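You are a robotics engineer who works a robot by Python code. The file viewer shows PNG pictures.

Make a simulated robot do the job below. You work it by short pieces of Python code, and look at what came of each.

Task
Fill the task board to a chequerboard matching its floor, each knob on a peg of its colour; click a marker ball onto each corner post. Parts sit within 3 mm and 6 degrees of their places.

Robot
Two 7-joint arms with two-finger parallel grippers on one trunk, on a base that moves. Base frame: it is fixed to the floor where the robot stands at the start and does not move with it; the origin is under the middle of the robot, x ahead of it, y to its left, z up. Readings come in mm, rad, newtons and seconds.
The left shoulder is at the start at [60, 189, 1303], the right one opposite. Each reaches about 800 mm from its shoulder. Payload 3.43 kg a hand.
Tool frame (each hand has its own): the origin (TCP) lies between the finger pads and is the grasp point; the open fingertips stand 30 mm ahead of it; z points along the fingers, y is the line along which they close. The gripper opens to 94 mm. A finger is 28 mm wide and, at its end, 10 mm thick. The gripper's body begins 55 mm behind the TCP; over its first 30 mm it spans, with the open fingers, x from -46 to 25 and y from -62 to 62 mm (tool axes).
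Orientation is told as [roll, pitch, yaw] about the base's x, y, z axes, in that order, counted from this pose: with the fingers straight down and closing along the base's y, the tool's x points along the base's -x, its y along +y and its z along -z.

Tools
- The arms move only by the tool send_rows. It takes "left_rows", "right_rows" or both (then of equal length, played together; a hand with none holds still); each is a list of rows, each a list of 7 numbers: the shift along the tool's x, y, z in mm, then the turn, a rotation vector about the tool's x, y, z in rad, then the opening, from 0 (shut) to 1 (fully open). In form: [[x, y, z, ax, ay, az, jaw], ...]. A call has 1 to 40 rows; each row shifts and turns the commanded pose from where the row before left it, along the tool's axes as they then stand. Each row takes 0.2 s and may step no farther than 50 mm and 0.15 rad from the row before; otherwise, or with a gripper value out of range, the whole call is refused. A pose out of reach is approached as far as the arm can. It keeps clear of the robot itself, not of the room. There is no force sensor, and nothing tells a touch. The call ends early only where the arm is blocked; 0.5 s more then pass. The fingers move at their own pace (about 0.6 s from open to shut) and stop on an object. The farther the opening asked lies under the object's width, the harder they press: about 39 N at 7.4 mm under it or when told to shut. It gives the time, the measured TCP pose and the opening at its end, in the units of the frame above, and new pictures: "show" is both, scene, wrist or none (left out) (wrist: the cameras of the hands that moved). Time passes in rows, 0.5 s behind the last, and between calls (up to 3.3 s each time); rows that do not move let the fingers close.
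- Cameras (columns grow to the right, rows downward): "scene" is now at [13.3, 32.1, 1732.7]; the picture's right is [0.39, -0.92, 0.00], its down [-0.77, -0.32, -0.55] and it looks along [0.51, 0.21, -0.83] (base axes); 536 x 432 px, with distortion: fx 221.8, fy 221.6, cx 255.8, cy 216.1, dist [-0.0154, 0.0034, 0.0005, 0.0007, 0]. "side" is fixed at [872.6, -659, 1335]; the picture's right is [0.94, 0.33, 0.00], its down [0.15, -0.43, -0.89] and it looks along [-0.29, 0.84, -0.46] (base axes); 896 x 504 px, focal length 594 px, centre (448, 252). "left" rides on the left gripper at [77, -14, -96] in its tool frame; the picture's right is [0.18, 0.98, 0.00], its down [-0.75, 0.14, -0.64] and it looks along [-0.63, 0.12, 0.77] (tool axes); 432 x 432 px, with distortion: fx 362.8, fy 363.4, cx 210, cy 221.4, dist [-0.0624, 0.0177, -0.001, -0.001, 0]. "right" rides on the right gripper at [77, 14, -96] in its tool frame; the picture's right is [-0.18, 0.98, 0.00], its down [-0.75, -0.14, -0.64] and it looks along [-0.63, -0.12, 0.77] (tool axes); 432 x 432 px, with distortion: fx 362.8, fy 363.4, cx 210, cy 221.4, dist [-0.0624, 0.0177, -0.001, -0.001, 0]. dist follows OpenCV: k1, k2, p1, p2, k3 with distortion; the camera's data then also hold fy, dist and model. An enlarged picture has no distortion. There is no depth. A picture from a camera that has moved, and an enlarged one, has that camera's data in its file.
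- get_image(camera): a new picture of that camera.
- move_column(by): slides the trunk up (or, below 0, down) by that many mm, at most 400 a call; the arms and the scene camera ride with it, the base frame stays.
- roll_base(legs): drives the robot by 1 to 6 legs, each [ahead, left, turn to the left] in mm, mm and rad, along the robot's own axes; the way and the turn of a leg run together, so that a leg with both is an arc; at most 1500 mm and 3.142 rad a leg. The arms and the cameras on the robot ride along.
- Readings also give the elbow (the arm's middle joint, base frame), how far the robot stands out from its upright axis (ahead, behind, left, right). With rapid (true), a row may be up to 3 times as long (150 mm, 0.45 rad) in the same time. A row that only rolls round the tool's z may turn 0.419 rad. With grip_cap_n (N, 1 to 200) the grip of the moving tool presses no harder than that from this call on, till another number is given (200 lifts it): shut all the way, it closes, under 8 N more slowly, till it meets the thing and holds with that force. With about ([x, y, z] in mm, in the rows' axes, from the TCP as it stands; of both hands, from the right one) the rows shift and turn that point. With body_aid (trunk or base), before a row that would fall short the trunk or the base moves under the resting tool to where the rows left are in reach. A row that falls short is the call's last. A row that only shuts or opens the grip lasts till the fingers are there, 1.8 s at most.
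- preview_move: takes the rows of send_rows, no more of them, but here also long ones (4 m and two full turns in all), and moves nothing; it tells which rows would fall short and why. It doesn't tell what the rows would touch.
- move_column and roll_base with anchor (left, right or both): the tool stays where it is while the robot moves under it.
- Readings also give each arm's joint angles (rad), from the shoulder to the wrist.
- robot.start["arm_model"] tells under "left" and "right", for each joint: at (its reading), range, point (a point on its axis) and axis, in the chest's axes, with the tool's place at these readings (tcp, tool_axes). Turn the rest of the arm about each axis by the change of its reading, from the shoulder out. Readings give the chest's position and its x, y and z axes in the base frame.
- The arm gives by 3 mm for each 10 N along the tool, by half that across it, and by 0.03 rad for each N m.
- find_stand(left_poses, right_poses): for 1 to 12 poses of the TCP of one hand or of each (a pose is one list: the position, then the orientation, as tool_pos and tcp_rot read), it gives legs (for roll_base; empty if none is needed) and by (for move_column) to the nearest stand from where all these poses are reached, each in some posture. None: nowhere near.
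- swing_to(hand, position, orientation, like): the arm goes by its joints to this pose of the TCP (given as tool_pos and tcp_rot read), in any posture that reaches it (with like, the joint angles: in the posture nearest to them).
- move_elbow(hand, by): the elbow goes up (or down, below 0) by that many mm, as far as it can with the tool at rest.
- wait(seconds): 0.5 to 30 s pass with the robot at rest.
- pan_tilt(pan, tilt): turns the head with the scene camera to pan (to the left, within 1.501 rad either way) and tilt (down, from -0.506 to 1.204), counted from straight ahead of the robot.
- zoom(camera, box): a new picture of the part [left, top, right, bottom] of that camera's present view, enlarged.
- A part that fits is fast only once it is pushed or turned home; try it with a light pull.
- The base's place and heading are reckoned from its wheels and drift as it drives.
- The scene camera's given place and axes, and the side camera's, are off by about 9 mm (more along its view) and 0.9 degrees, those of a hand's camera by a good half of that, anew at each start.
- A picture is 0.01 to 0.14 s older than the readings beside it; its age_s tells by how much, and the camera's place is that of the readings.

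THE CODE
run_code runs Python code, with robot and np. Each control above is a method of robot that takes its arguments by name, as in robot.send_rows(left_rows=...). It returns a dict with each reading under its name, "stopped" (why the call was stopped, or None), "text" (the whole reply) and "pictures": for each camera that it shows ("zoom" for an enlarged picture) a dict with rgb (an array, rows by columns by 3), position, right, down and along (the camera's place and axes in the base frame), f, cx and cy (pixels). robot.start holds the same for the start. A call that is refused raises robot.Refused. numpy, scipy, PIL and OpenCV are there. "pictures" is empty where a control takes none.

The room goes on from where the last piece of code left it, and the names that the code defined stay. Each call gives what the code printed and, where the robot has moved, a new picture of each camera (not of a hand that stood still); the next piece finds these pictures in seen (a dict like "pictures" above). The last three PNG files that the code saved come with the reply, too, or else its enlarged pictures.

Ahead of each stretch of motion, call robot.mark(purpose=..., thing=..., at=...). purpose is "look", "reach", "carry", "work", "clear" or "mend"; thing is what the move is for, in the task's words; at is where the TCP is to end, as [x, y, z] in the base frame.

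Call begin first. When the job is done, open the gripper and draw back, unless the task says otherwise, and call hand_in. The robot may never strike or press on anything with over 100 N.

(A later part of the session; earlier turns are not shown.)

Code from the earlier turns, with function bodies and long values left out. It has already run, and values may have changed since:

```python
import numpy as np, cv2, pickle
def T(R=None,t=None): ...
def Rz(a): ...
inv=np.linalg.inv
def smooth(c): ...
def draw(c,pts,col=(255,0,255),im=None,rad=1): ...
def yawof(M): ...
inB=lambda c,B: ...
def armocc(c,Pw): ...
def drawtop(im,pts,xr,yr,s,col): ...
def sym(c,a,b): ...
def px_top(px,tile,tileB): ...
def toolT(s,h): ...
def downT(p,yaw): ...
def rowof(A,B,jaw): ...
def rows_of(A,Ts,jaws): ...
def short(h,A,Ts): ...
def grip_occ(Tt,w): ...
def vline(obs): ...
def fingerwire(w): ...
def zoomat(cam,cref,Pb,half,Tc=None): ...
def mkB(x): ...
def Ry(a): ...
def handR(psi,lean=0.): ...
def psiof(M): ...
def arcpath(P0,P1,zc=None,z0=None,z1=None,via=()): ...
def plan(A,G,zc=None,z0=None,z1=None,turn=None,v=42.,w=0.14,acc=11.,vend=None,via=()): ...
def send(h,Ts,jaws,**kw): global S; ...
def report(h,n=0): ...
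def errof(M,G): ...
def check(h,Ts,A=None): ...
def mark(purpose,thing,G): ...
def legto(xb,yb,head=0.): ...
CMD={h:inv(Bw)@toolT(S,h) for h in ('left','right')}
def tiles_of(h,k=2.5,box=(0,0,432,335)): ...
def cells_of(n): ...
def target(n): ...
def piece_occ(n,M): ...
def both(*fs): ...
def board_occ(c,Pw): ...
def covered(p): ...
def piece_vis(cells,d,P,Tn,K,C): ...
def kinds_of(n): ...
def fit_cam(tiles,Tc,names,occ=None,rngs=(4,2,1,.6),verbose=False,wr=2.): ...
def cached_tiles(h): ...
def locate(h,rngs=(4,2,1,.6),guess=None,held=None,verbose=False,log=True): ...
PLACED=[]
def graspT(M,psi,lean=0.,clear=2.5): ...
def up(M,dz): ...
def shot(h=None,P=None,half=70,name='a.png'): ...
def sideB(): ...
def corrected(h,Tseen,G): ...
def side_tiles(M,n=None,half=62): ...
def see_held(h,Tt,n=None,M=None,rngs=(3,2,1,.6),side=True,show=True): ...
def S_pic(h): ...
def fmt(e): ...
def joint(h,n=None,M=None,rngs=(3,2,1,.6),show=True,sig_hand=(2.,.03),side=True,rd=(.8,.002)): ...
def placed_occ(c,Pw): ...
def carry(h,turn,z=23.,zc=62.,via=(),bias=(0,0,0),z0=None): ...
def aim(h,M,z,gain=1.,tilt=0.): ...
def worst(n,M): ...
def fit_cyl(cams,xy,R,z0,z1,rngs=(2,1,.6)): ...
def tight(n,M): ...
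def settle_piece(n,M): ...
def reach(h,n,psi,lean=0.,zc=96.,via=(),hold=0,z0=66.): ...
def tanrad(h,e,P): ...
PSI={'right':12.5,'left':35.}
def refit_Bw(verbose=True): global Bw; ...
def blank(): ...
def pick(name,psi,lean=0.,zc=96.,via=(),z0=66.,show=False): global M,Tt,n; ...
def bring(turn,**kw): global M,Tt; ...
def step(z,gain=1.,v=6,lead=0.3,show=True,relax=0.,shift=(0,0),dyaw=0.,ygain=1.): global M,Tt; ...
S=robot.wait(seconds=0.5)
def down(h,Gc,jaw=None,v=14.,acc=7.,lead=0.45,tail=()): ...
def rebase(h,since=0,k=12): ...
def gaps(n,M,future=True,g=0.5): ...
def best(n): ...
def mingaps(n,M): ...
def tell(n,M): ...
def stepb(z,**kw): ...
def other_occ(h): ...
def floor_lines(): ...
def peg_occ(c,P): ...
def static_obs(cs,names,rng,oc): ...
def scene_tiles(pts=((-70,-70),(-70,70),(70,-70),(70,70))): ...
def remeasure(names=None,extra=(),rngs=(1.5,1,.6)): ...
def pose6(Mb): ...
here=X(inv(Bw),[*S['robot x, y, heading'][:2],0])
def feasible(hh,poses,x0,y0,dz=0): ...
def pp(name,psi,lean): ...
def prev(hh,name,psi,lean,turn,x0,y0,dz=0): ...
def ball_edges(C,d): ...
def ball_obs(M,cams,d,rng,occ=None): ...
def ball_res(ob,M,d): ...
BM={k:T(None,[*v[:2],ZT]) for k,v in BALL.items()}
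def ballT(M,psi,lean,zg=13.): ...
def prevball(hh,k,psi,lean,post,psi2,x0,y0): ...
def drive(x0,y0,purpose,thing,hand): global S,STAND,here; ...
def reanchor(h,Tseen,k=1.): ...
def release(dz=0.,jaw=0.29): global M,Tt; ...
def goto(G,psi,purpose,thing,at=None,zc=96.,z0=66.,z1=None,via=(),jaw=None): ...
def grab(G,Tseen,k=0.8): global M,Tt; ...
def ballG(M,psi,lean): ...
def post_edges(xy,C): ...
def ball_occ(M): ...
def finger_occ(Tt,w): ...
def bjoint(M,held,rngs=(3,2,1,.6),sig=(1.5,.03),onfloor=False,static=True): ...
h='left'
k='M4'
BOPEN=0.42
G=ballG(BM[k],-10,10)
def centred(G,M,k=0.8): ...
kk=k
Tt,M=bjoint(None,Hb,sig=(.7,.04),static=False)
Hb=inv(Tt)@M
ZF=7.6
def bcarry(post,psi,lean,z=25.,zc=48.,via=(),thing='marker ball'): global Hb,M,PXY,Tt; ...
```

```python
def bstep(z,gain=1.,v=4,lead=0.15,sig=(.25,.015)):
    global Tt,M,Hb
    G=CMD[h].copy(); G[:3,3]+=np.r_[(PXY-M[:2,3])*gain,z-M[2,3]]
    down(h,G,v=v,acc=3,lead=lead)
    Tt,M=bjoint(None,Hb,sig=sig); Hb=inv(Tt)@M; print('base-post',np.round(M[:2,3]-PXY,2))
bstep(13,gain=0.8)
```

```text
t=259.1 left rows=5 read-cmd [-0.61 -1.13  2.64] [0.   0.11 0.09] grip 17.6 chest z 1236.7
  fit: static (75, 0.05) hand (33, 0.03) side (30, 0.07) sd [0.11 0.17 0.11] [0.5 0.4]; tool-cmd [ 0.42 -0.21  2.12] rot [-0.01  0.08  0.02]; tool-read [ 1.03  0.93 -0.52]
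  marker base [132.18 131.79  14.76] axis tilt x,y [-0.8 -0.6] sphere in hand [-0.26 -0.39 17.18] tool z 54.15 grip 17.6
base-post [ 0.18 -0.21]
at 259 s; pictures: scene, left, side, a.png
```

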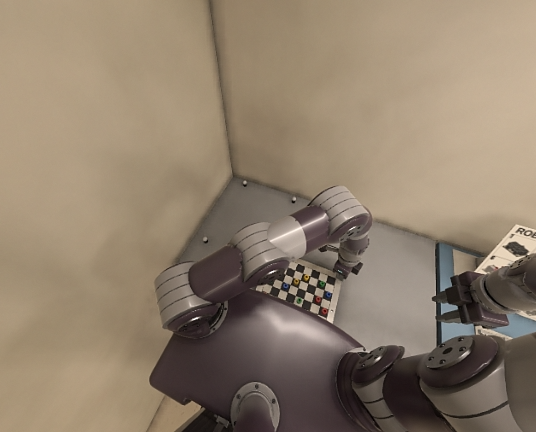

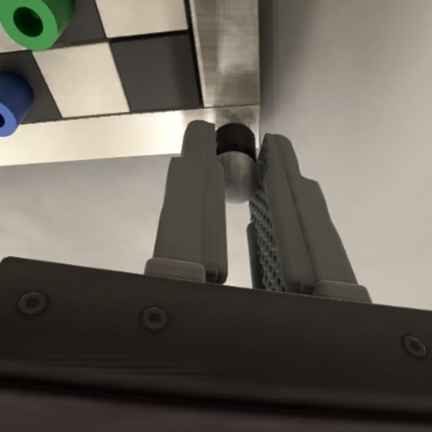

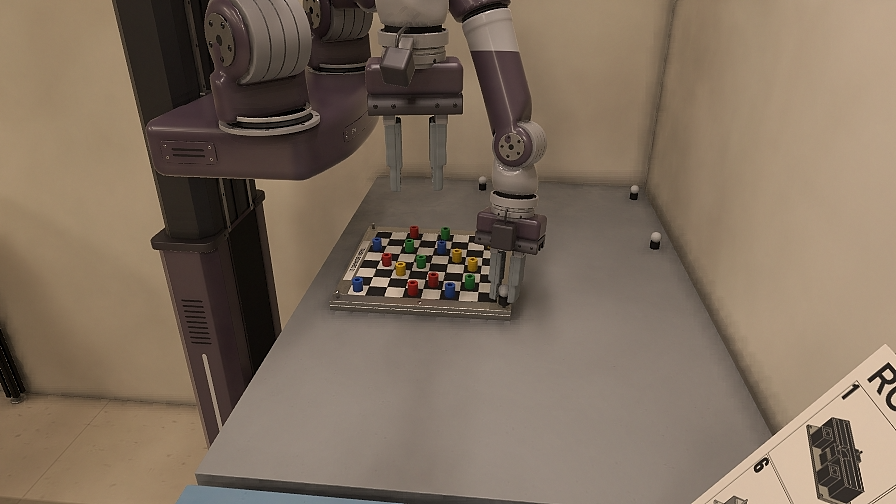

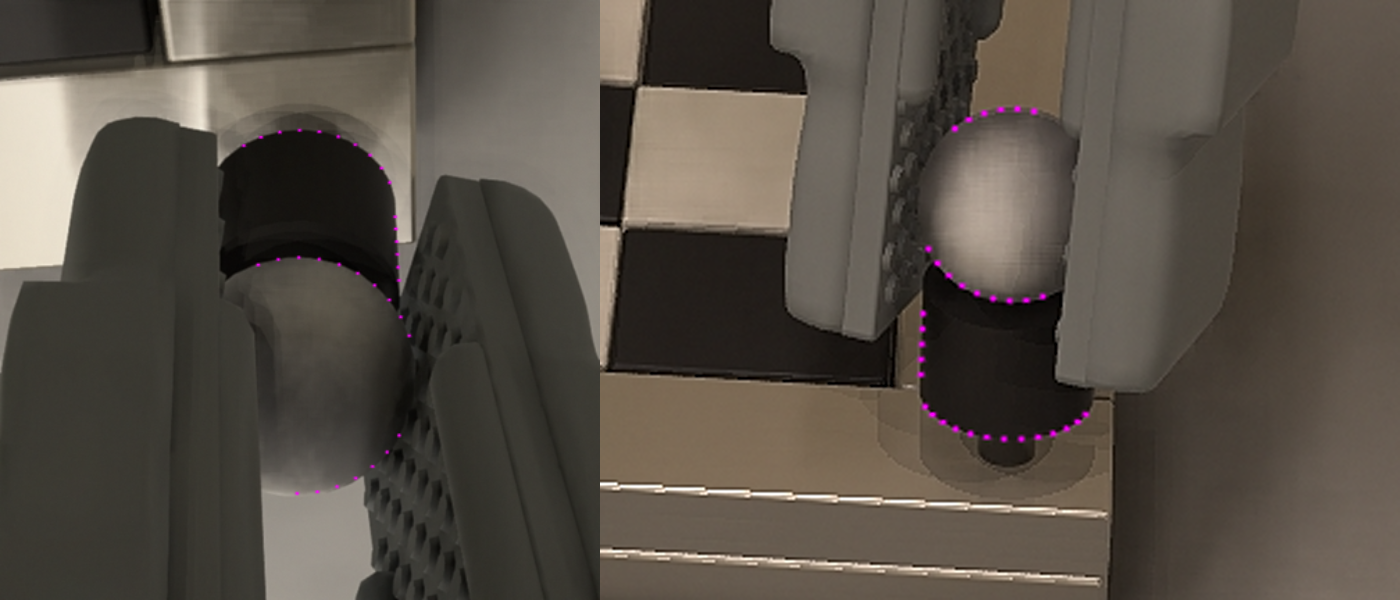

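```python
def press(over=4.5,thing='marker ball'):
    global Tt,M,Hb
    zc=(CMD[h]@Hb)[2,3]; G=up(CMD[h],ZF-over-zc); mark('work',thing,G)
    Ts,u=plan(CMD[h],G,v=2.5,acc=2); send(h,Ts+[Ts[-1]],0.)
    Tt,M=bjoint(None,Hb,sig=(.4,.015)); Hb=inv(Tt)@M; print('base-post',np.round(M[:2,3]-PXY,2))
press(4.5,'first marker ball')
```

```text
t=260.4 left rows=6 read-cmd [-0.45 -0.86  3.58] [-0.16  0.16  0.01] grip 17.6 chest z 1236.8
  fit: static (66, 0.04) hand (32, 0.04) side (17, 0.06) sd [0.13 0.2  0.15] [0.5 0.4]; tool-cmd [0.18 0.1  4.39] rot [-0.2   0.16 -0.02]; tool-read [0.62 0.96 0.81]
  marker base [131.8  131.99   7.48] axis tilt x,y [-0.5 -0.4] sphere in hand [-0.26 -0.35 17.18] tool z 46.88 grip 17.6
base-post [-0.2  -0.01]
at 260 s; pictures: scene, left, side, a.png
```

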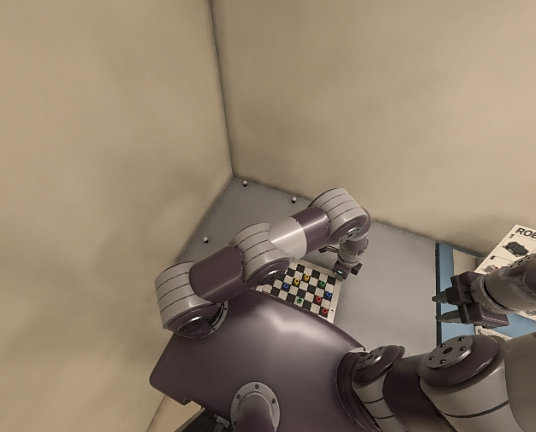

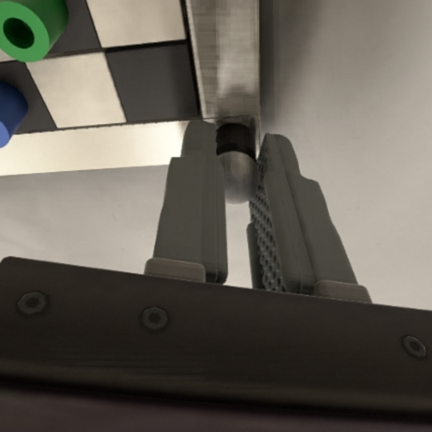

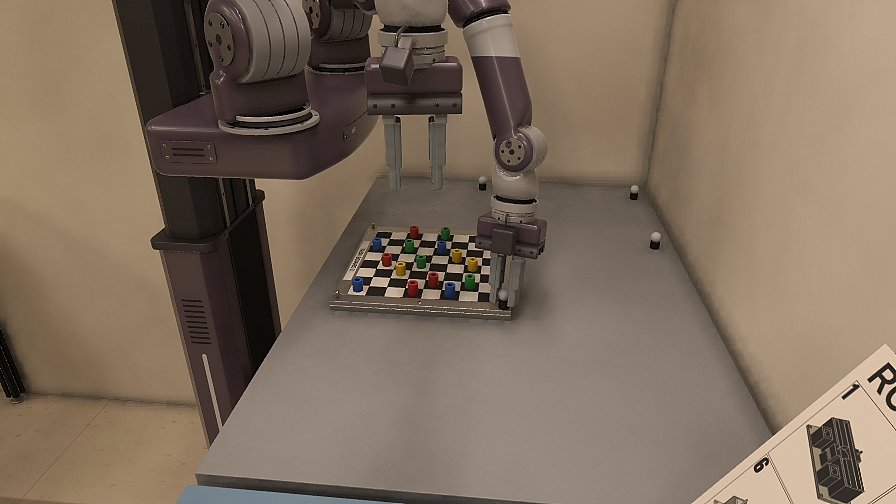

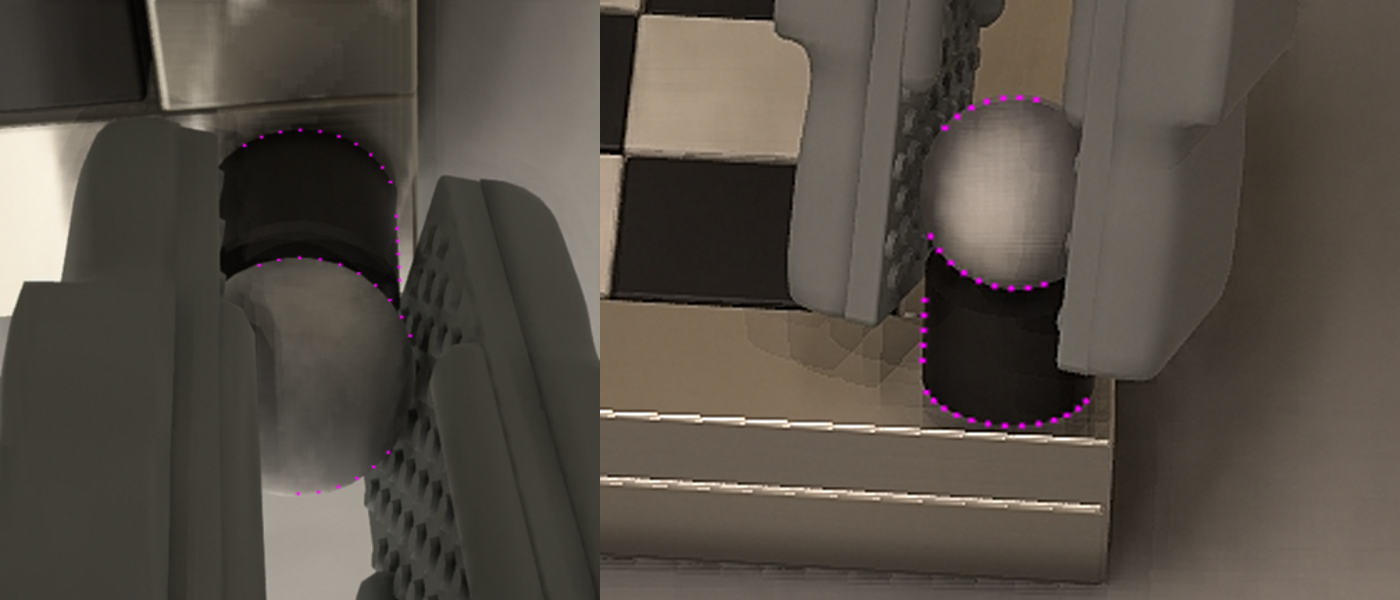

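```python
def pull(by,thing='marker ball'):
    global Tt,M,Hb
    G=up(CMD[h],by); mark('work',thing+' (light pull to check)',G)
    Ts,u=plan(CMD[h],G,v=2.5,acc=2); send(h,Ts+[Ts[-1]],0.)
    Tt,M=bjoint(None,Hb,sig=(.4,.015)); Hb=inv(Tt)@M; print('base-post',np.round(M[:2,3]-PXY,2))
pull(6.0,'first marker ball')
```

```text
t=261.5 left rows=5 read-cmd [-0.35 -0.88 -2.42] [-0.25  0.24  0.1 ] grip 17.6 chest z 1236.4
  fit: static (66, 0.04) hand (32, 0.03) side (18, 0.06) sd [0.13 0.2  0.14] [0.5 0.4]; tool-cmd [ 0.21  0.15 -1.66] rot [-0.3   0.25  0.07]; tool-read [0.55 1.04 0.76]
  marker base [131.77 131.98   7.42] axis tilt x,y [-0.2 -0.1] sphere in hand [-0.29 -0.3  17.2 ] tool z 46.83 grip 17.6
base-post [-0.23 -0.02]
at 262 s; pictures: scene, side, a.png
```

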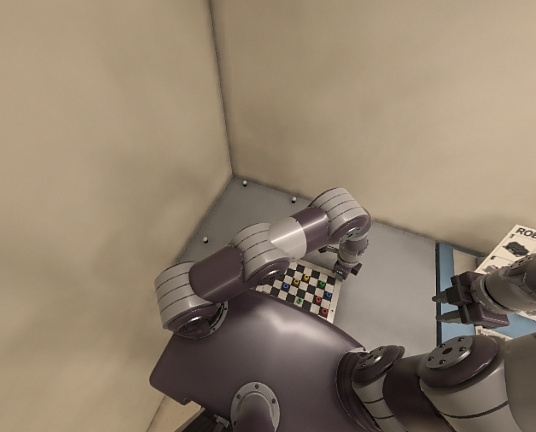

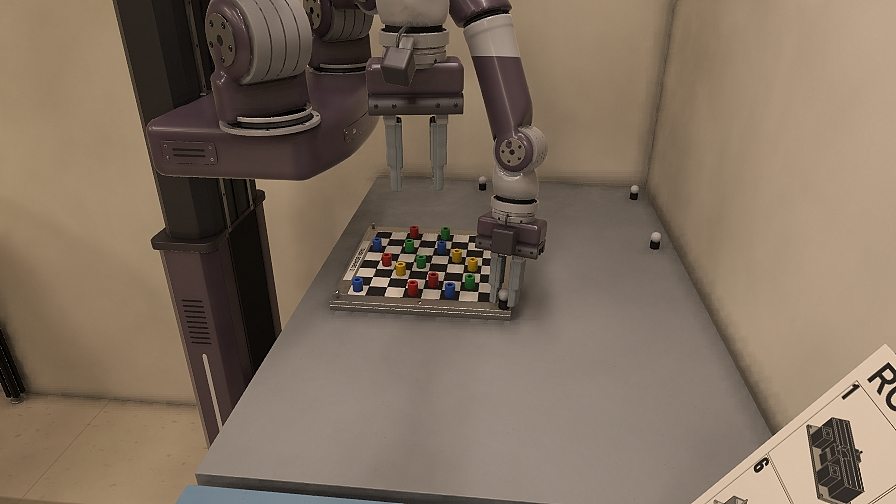

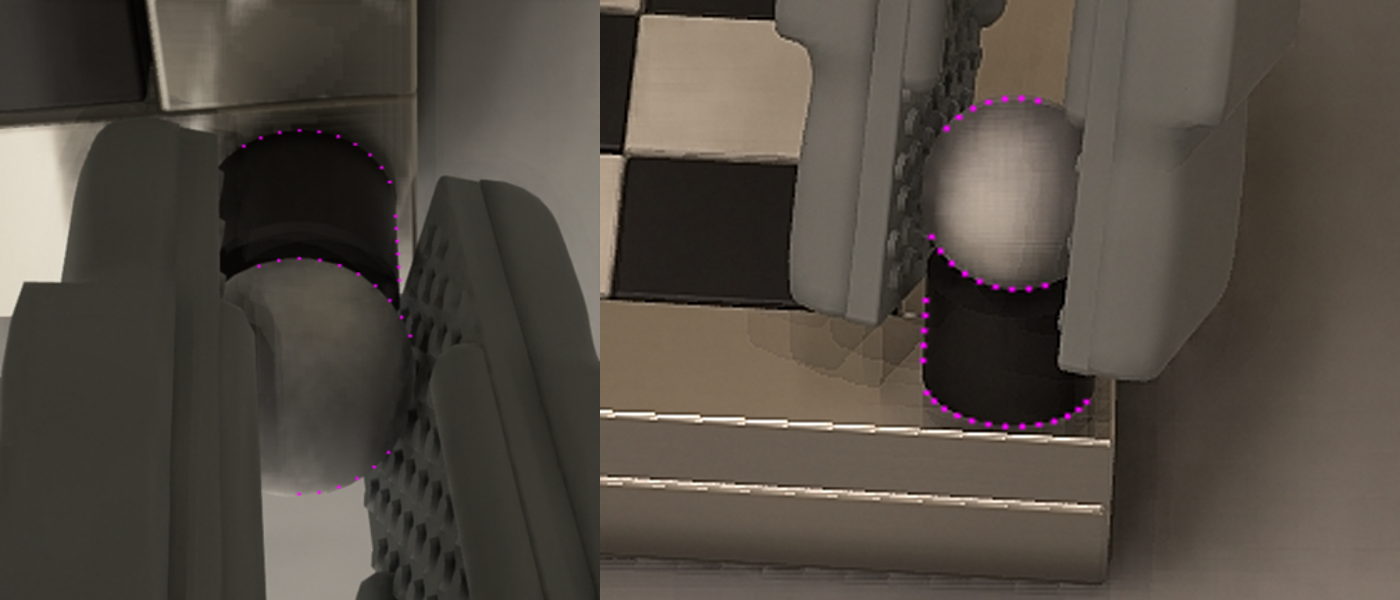

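```python
pull(1.5,'first marker ball')
```

```text
t=262.3 left rows=3 read-cmd [-1.24  0.14  0.88] [-0.05  0.12  0.03] grip 17.6 chest z 1236.7
  fit: static (67, 0.05) hand (32, 0.03) side (31, 0.08) sd [0.12 0.18 0.11] [0.5 0.4]; tool-cmd [0.52 0.34 1.11] rot [-0.09  0.1  -0.01]; tool-read [1.76 0.2  0.23]
  marker base [132.19 132.28  11.69] axis tilt x,y [-0.5 -0.5] sphere in hand [-0.3  -0.38 17.19] tool z 51.09 grip 17.6
base-post [0.19 0.28]
at 262 s; pictures: scene, left, side, a.png
```

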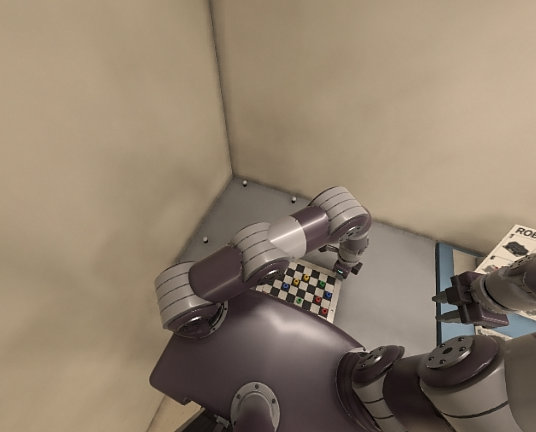

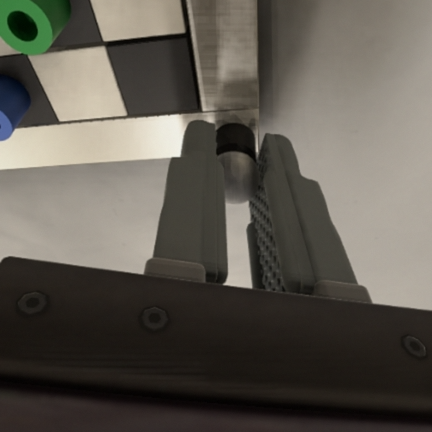

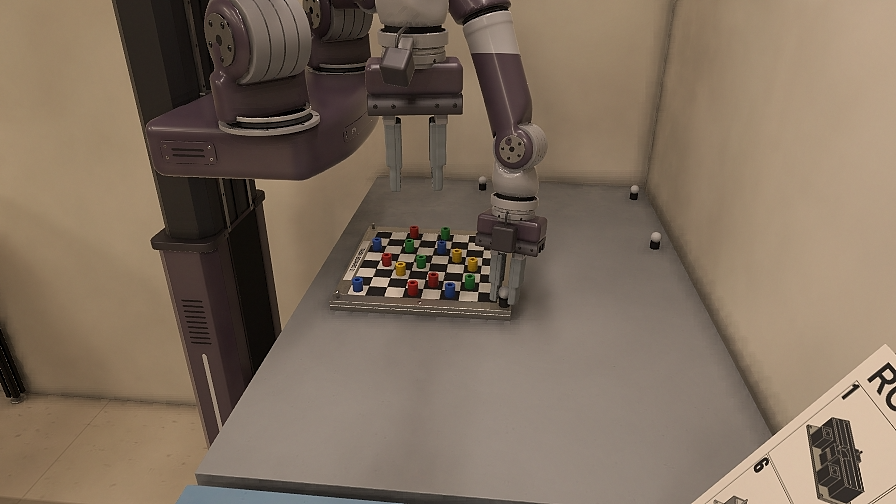

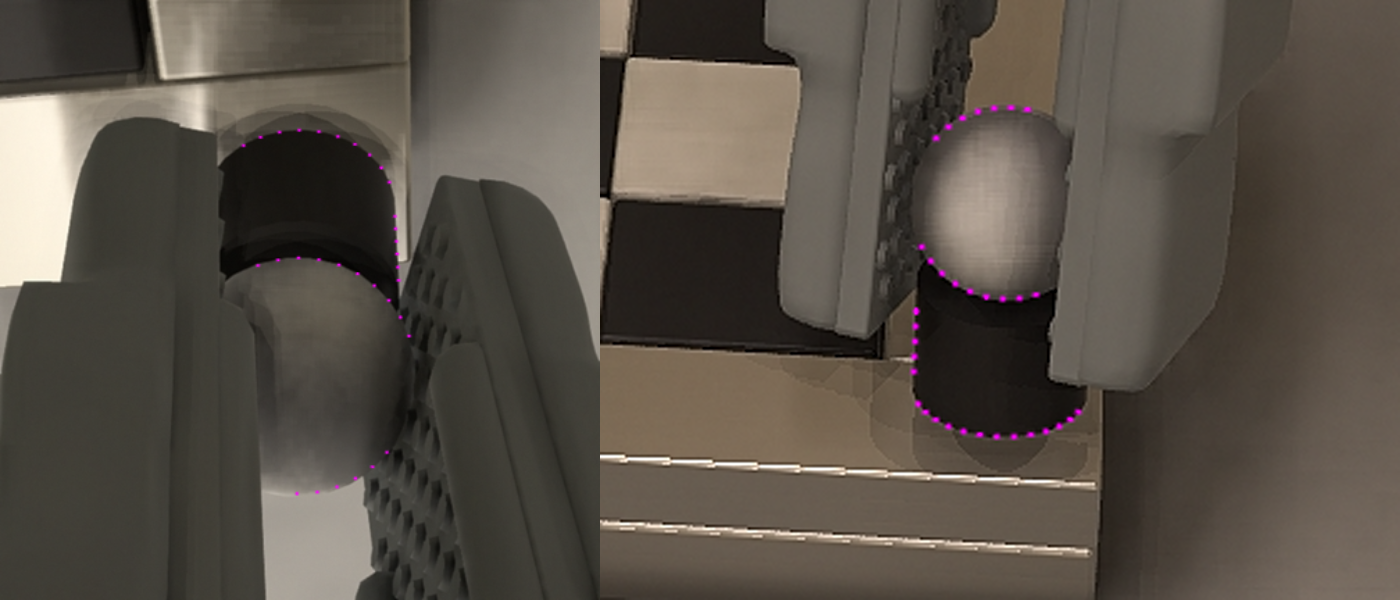

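```python
G=up(CMD[h],21.5-M[2,3]); mark('mend','first marker ball (freed by the pull; lift clear)',G)
Ts,u=plan(CMD[h],G,v=5,acc=4); send(h,Ts,0.)
Tt,M=bjoint(None,Hb,sig=(.25,.015)); Hb=inv(Tt)@M; print('base-post',np.round(M[:2,3]-PXY,2))
```

```text
t=263.4 left rows=4 read-cmd [-0.04  0.89  1.38] [0.15 0.   0.07] grip 17.6 chest z 1236.7
  fit: static (75, 0.06) hand (32, 0.04) side (31, 0.05) sd [0.11 0.17 0.11] [0.5 0.4]; tool-cmd [0.88 0.39 0.83] rot [ 0.07 -0.    0.03]; tool-read [ 0.92 -0.5  -0.55]
  marker base [132.74 132.46  21.08] axis tilt x,y [-0.6 -0.7] sphere in hand [-0.38 -0.33 17.35] tool z 60.62 grip 17.6
base-post [0.74 0.46]
at 263 s; pictures: scene, left, side, a.png
```

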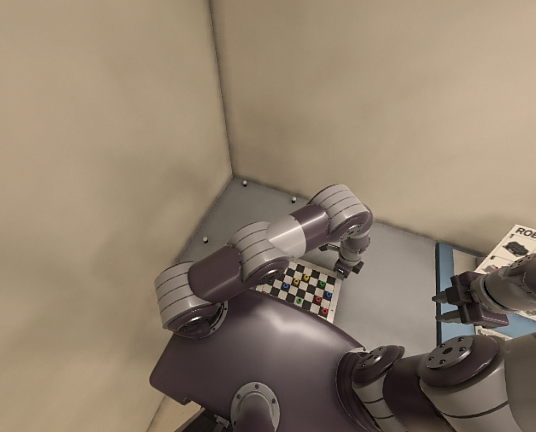

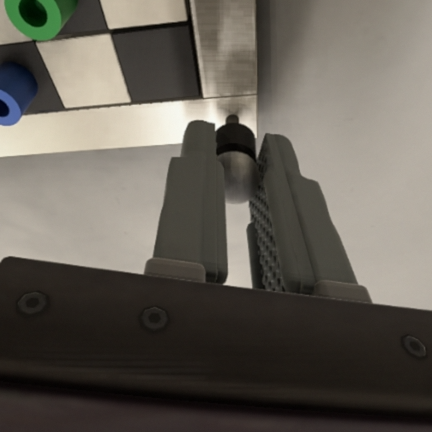

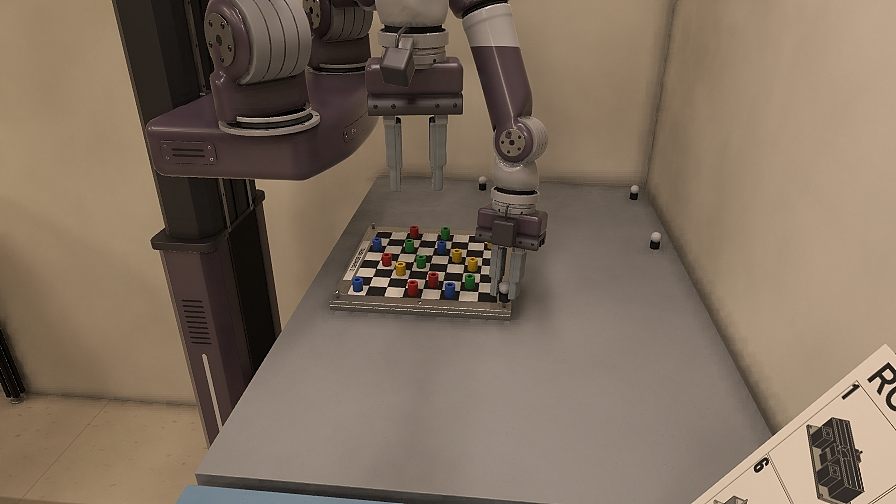

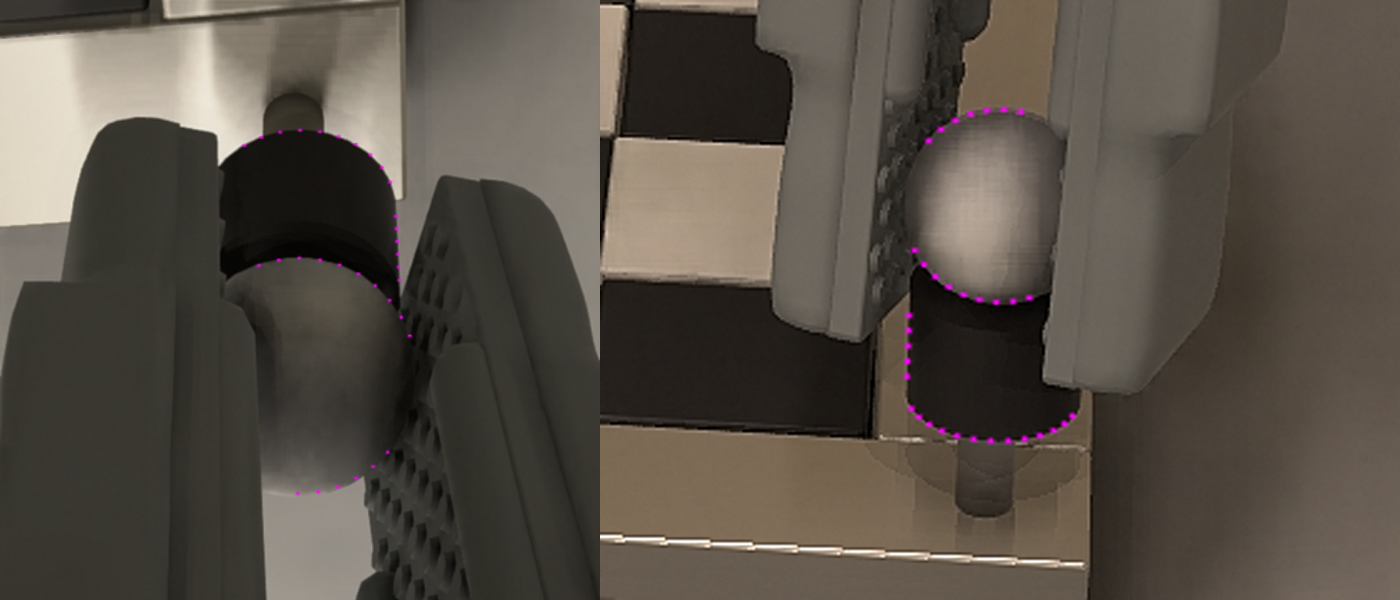

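```python
mark('work','first marker ball onto the far-right post',up(CMD[h],ZF-M[2,3]))
bstep(13,gain=0.7)
```

```text
t=264.5 left rows=4 read-cmd [0.58 0.78 1.56] [0.09 0.02 0.06] grip 17.6 chest z 1236.7
  fit: static (73, 0.07) hand (33, 0.03) side (29, 0.05) sd [0.11 0.17 0.11] [0.5 0.4]; tool-cmd [0.44 0.67 0.9 ] rot [ 0.07 -0.01 -0.02]; tool-read [-0.14 -0.1  -0.66]
  marker base [131.75 132.36  13.13] axis tilt x,y [-0.6 -0.6] sphere in hand [-0.35 -0.37 17.28] tool z 52.61 grip 17.6
base-post [-0.25  0.36]
at 265 s; pictures: scene, left, side, a.png
```

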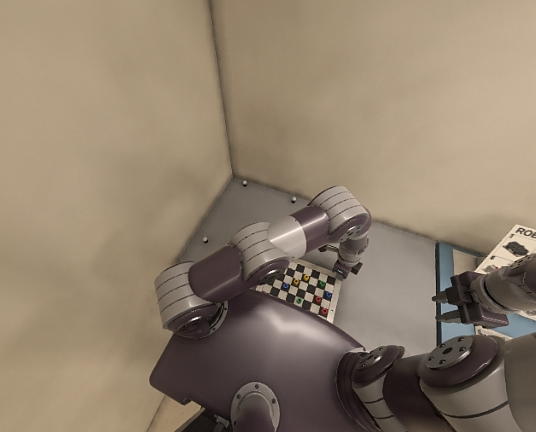

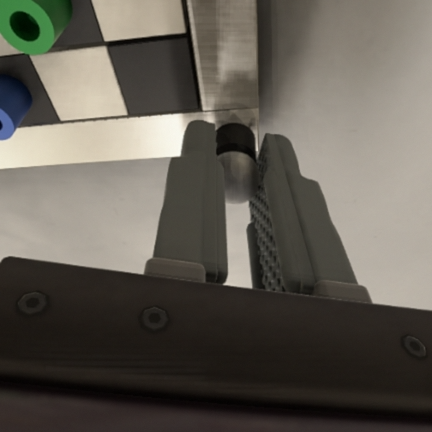

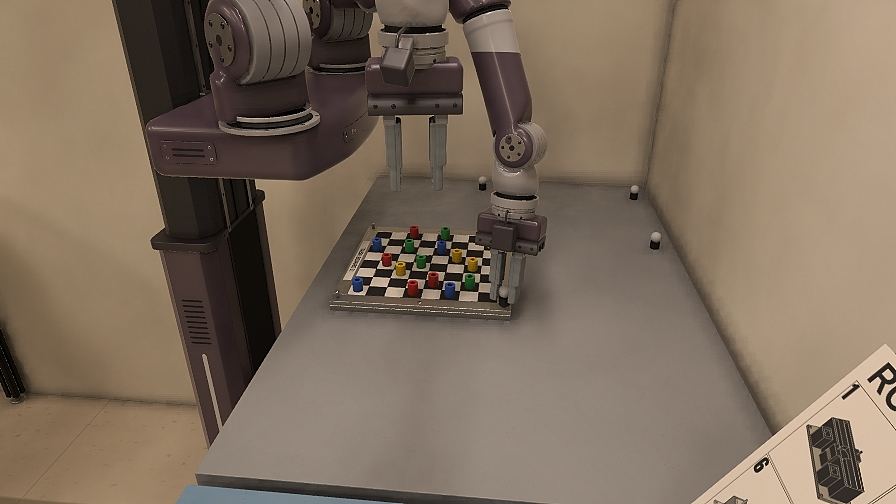

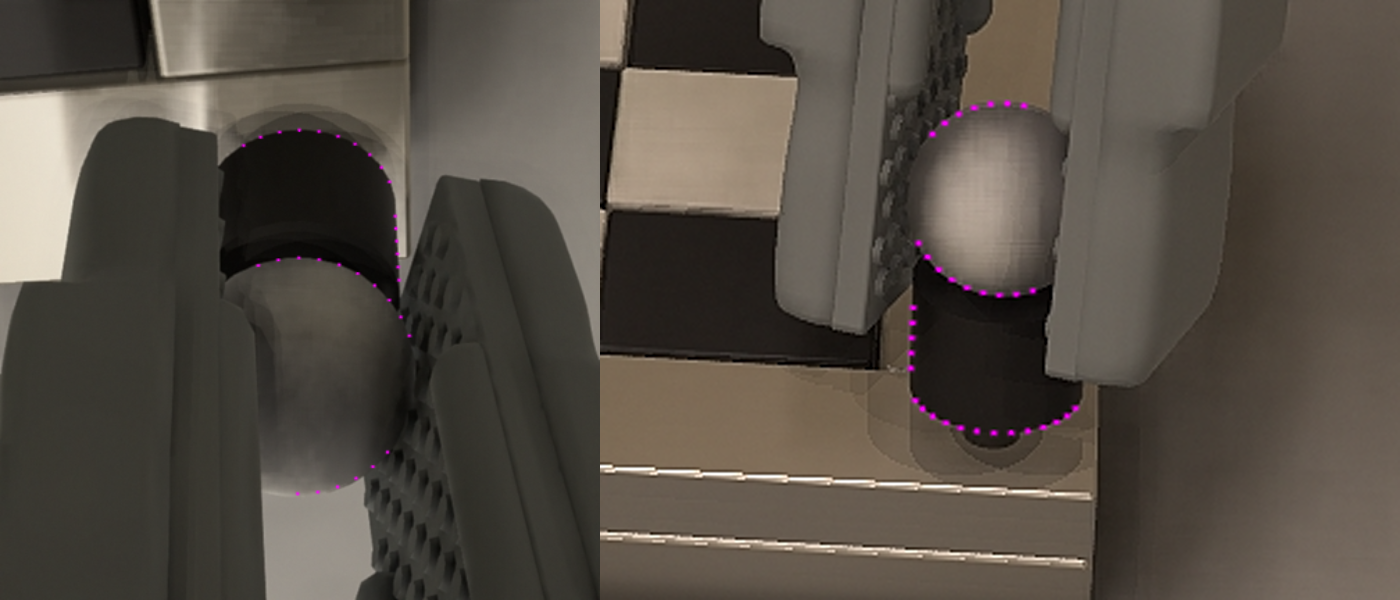

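```python
press(6.0,'first marker ball')
```

```text
t=266.0 left rows=7 read-cmd [-0.22 -0.48  4.79] [ 0.06 -0.09  0.06] grip 17.6 chest z 1236.9
  fit: static (65, 0.05) hand (32, 0.03) side (25, 0.08) sd [0.12 0.19 0.12] [0.5 0.4]; tool-cmd [0.55 0.35 5.92] rot [ 0.01 -0.09  0.02]; tool-read [0.78 0.82 1.13]
  marker base [131.85 132.04   7.58] axis tilt x,y [-0.6 -0.5] sphere in hand [-0.31 -0.34 17.21] tool z 47.00 grip 17.6
base-post [-0.15  0.04]
at 266 s; pictures: scene, left, side, a.png
```

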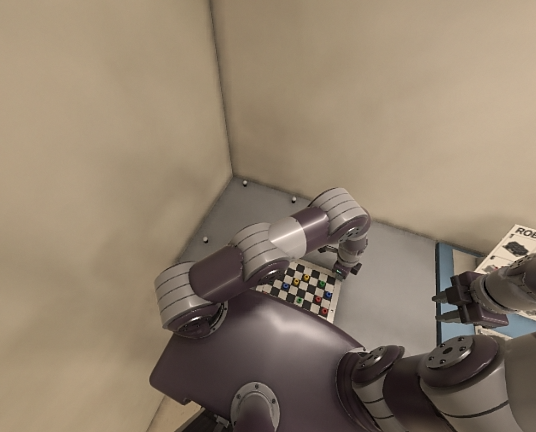

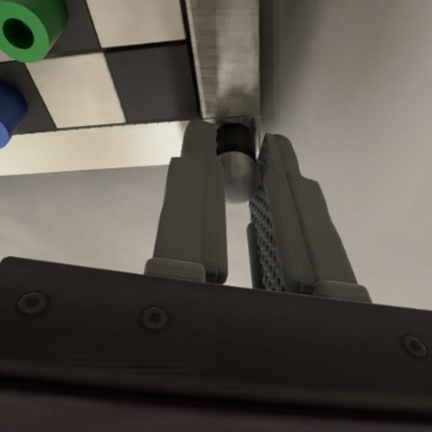

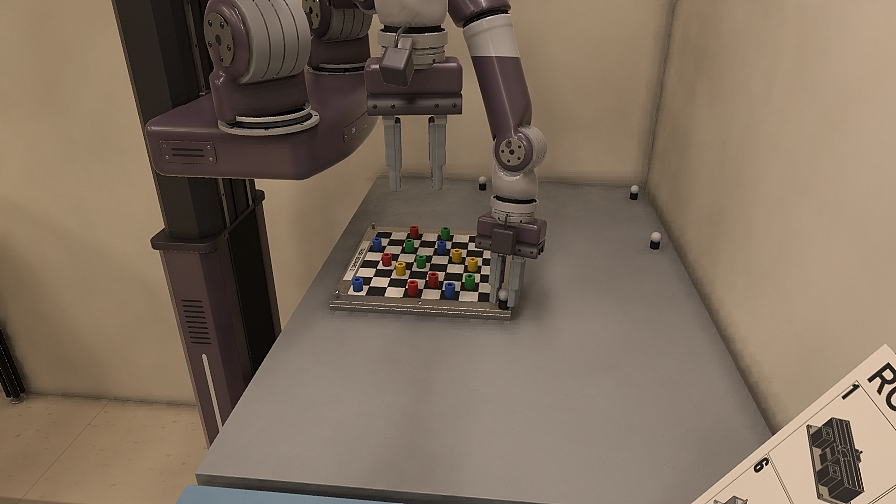

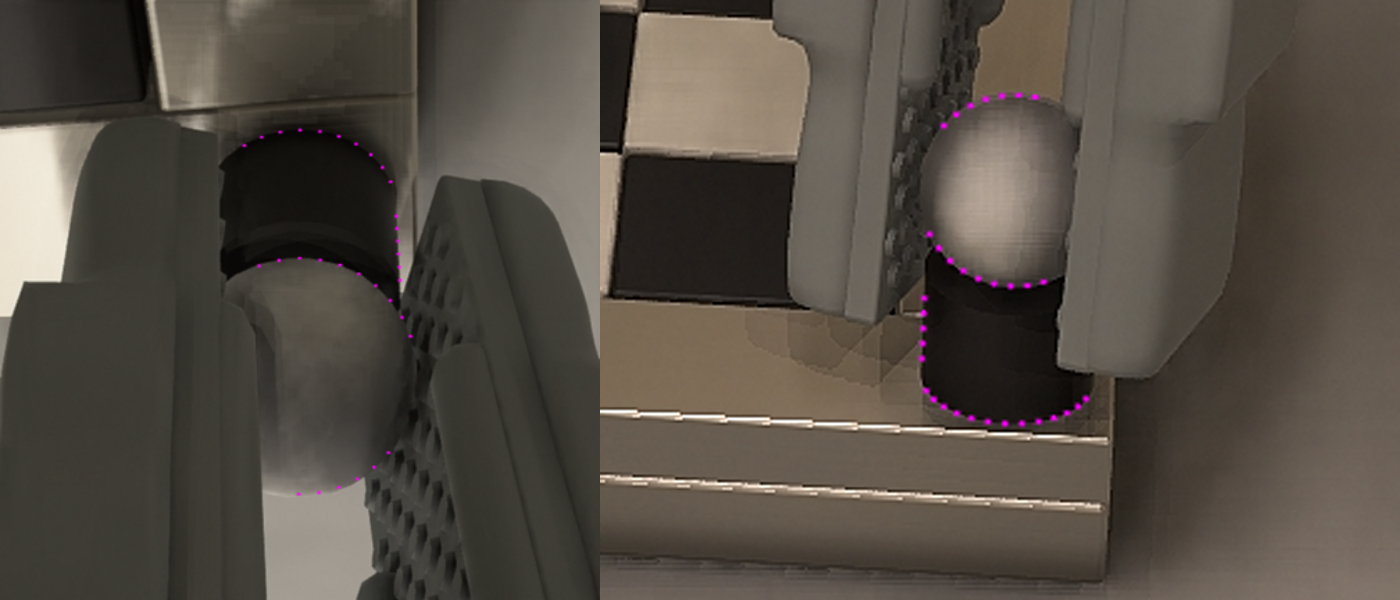

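```python
pull(6.7,'first marker ball')
```

```text
t=267.2 left rows=5 read-cmd [-0.2  -0.38 -1.91] [-0.14  0.03  0.19] grip 17.6 chest z 1235.7
  fit: static (66, 0.05) hand (32, 0.03) side (18, 0.07) sd [0.13 0.2  0.14] [0.5 0.4]; tool-cmd [ 0.59  0.46 -0.96] rot [-0.19  0.04  0.14]; tool-read [0.79 0.84 0.95]
  marker base [131.77 132.01   7.44] axis tilt x,y [-0.4 -0.2] sphere in hand [-0.3  -0.3  17.17] tool z 46.82 grip 17.6
base-post [-0.23  0.01]
at 267 s; pictures: scene, side, a.png
```

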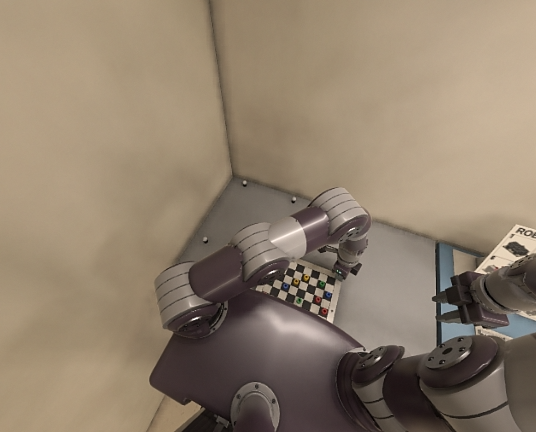

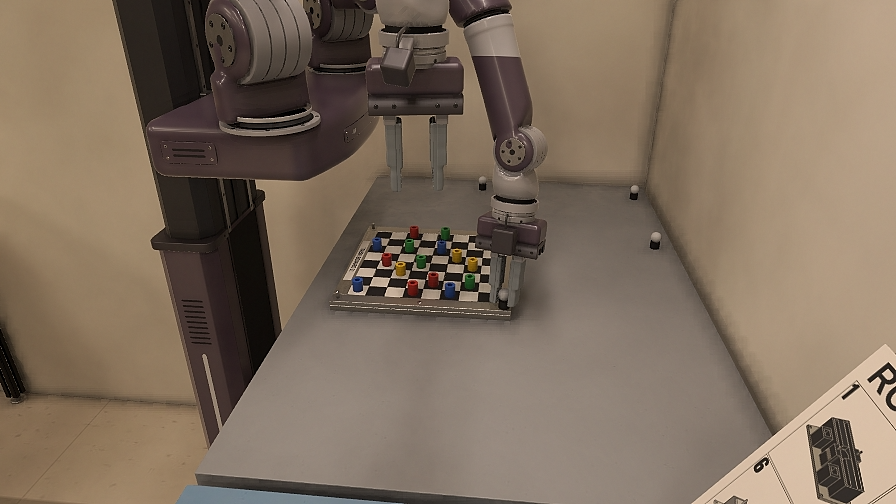

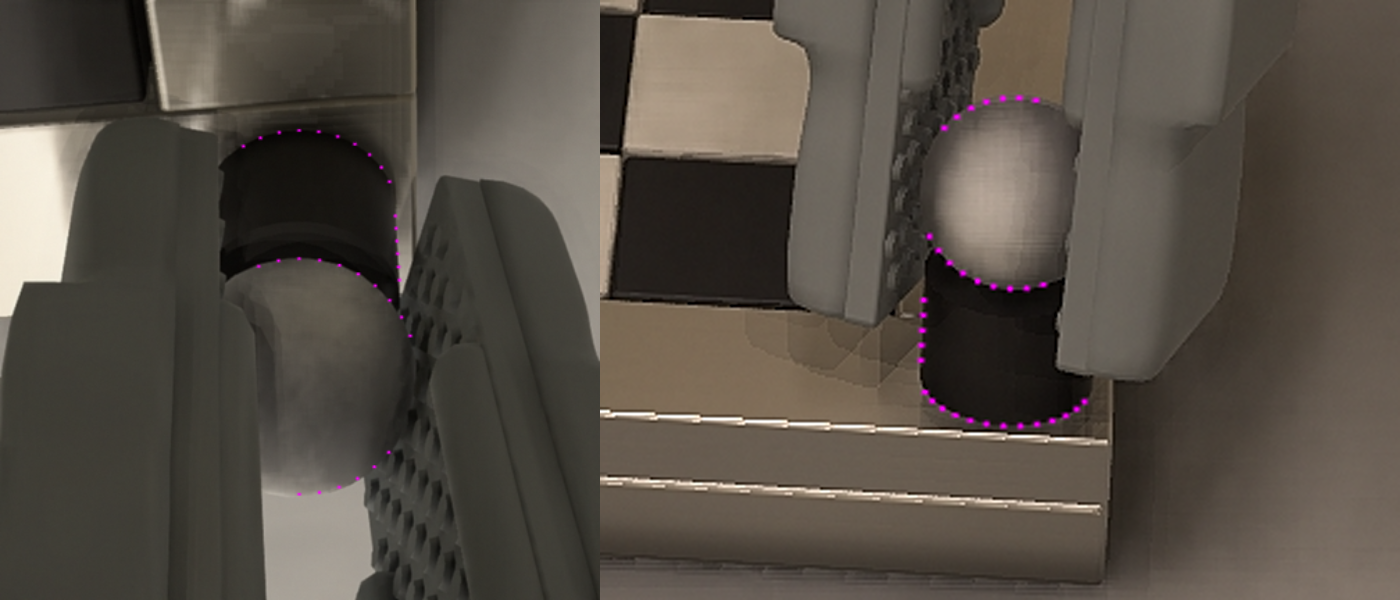

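```python
mark('clear','first marker ball',up(CMD[h],40))
send(h,[CMD[h]],BOPEN)
Tt,M=bjoint(M,None,rngs=(2,1,.6))
SEATED={'M4':M.copy()}
print({k:np.round(v[:3,3],1) for k,v in BM.items()})
prevball('left','M3',-7,18,(-1,1),-107,here[0],here[1])
prevball('left','M3',-7,18,(-1,1),-7,here[0],here[1])
prevball('left','M3',-7,18,(-1,1),73,here[0],here[1])
print(S['left_joint angles'])
print({k:np.round(v[:3,3]) for k,v in PLACED.items()} if isinstance(PLACED,dict) else PLACED)
```

```text
t=268.0 left rows=1 read-cmd [ 0.33 -0.3   2.19] [-0.25  0.06  0.17] grip 39.7 chest z 1236.1
  fit: static (66, 0.05) hand (60, 0.1) side (55, 0.12) sd [0.1  0.2  0.11] [0.5 0.3]; tool-cmd [0.86 0.38 1.45] rot [-0.31  0.08  0.12]; tool-read [ 0.53  0.68 -0.74]
  marker base [131.75 132.09   7.62] axis tilt x,y [-0.2  0.1] sphere in hand [ 0.37 -0.04 19.32] tool z 49.22 grip 39.7
{'M1': array([-418. ,   70.7,   -9.9]), 'M2': array([-395.7,  420.1,   -9.9]), 'M3': array([-142.5,  417.3,   -9.9]), 'M4': array([-112.6,  362.6,   -9.9])}
M3 -7 18 11 every row is in reach
M3 -7 18 9 every row is in reach
M3 -7 18 10 every row is in reach
[-0.749, 1.246, -0.045, 1.504, 0.419, 0.396, -1.508]
['R3', 'R2', 'B3', 'G4', 'B2', 'R4', 'B1', 'B4', 'Y4', 'Y3', 'R1', 'G1', 'G3', 'Y2', 'G2', 'Y1']
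at 268 s; pictures: scene, left, side, a.png
```

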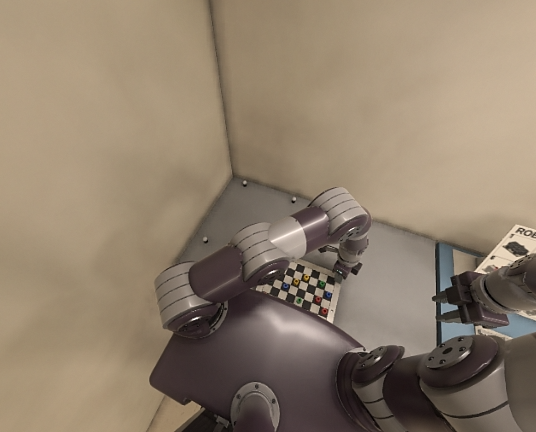

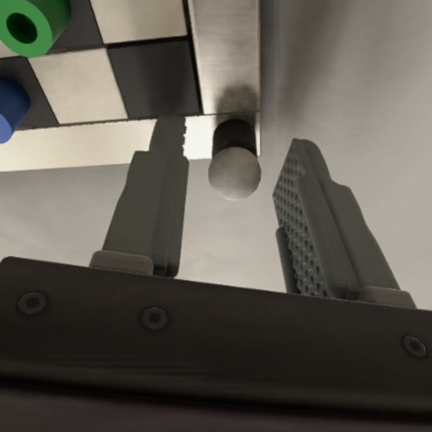

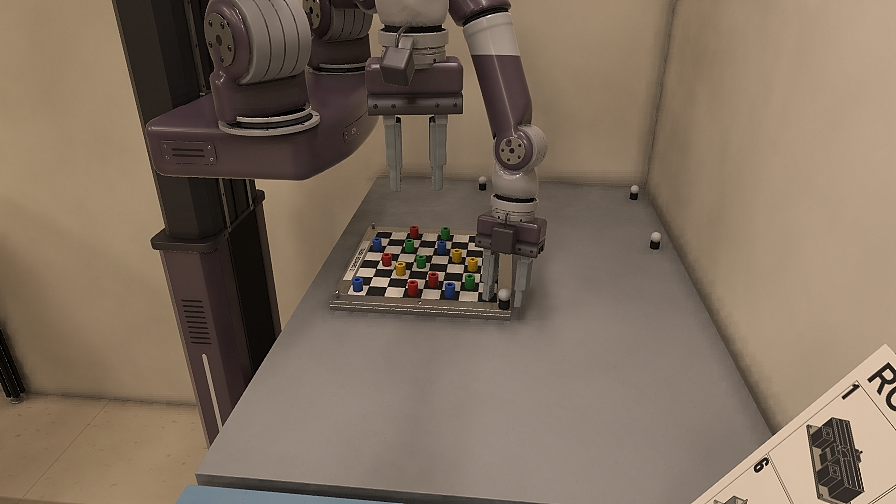

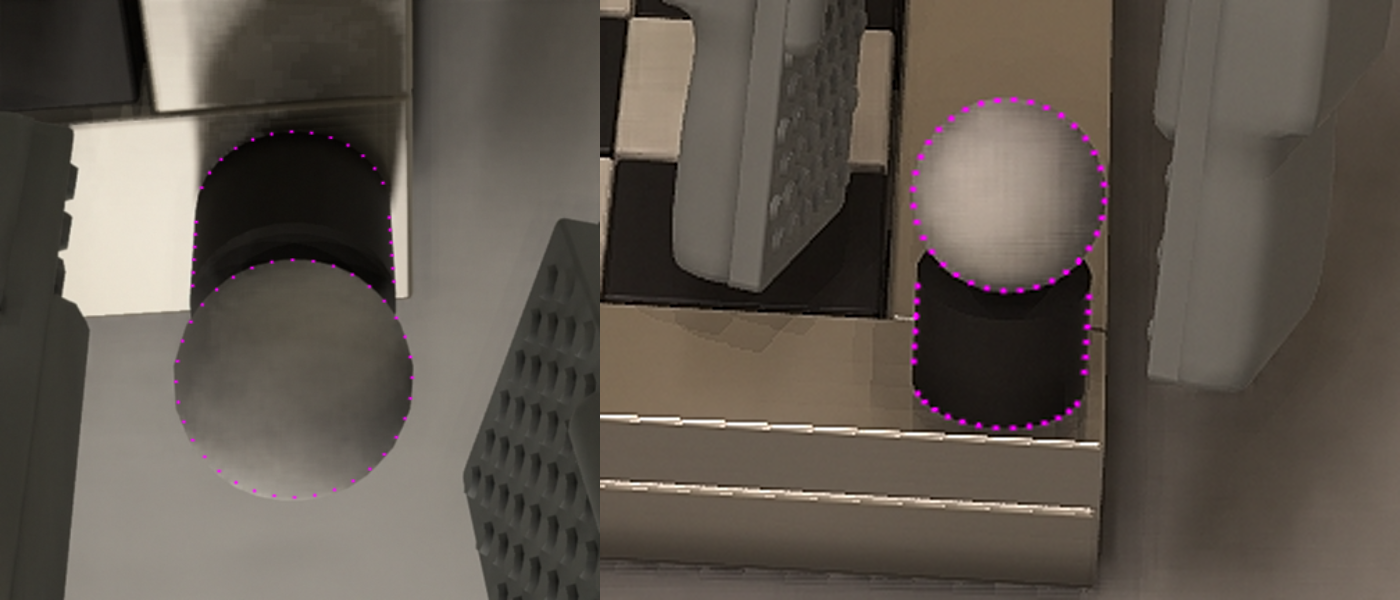

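```python
GP=np.array([[x,y,z] for x in(-46,25) for y in(-62,62) for z in(-55,-85)]+[[x,y,-130] for x in(-55,45) for y in(-62,62)]+[[x,y,z] for x in(60,105) for y in(-40,20) for z in(-80,-125)]+[[55*np.cos(a),55*np.sin(a),-210] for a in np.arange(0,6.3,.5)]+[[x,y,30] for x in(-14,14) for y in(-31,31)])
def walls(Ts):
    P=np.array([(T_[:3,:3]@GP.T).T+T_[:3,3] for T_ in Ts]); return 'back wall %.0f (row %d), left wall %.0f (row %d)'%(466-P[...,1].max(),P[...,1].max(1).argmax(),P[...,0].min()+490,P[...,0].min(1).argmin())
k=kk='M3'; psi,lean=-7,18
G=ballG(BM[k],psi,lean); A=up(G,34)
Ts,u=plan(CMD[h],A,zc=100,z0=82,z1=A[2,3]+8,turn=psi-PSI[h],vend=6.)
print(walls(Ts),'|',walls([G]))
for T_ in Ts: print(np.round(T_[:3,3]),np.round(np.degrees(np.arctan2(T_[1,0],T_[0,0]))+90),walls([T_]))
print(check(h,Ts))
```

```text
back wall 20 (row 17), left wall 275 (row 17) | back wall 20 (row 0), left wall 275 (row 0)
[128. 133.  54.] 253.0 back wall 255 (row 0), left wall 487 (row 0)
[128. 133.  72.] 253.0 back wall 255 (row 0), left wall 487 (row 0)
[120. 141.  92.] 256.0 back wall 248 (row 0), left wall 478 (row 0)
[100. 162.  98.] 263.0 back wall 235 (row 0), left wall 459 (row 0)
[ 78. 184. 100.] -89.0 back wall 219 (row 0), left wall 440 (row 0)
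[ 56. 207. 100.] -81.0 back wall 193 (row 0), left wall 416 (row 0)
[ 35. 229. 100.] -73.0 back wall 168 (row 0), left wall 395 (row 0)
[ 13. 251. 100.] -65.0 back wall 145 (row 0), left wall 376 (row 0)
[ -9. 274. 100.] -57.0 back wall 123 (row 0), left wall 360 (row 0)
[-30. 296. 100.] -49.0 back wall 103 (row 0), left wall 347 (row 0)
[-52. 318. 100.] -41.0 back wall 85 (row 0), left wall 336 (row 0)
[-73. 340. 100.] -33.0 back wall 68 (row 0), left wall 322 (row 0)
[-94. 361. 100.] -25.0 back wall 53 (row 0), left wall 306 (row 0)
[-111.  379.   98.] -19.0 back wall 41 (row 0), left wall 294 (row 0)
[-125.  393.   93.] -14.0 back wall 31 (row 0), left wall 286 (row 0)
[-136.  405.   86.] -10.0 back wall 24 (row 0), left wall 279 (row 0)
[-142.  412.   75.] -7.0 back wall 20 (row 0), left wall 276 (row 0)
[-143.  412.   65.] -7.0 back wall 20 (row 0), left wall 275 (row 0)
[-143.  412.   62.] -7.0 back wall 20 (row 0), left wall 275 (row 0)
True
at 268 s; pictures: scene, side
```

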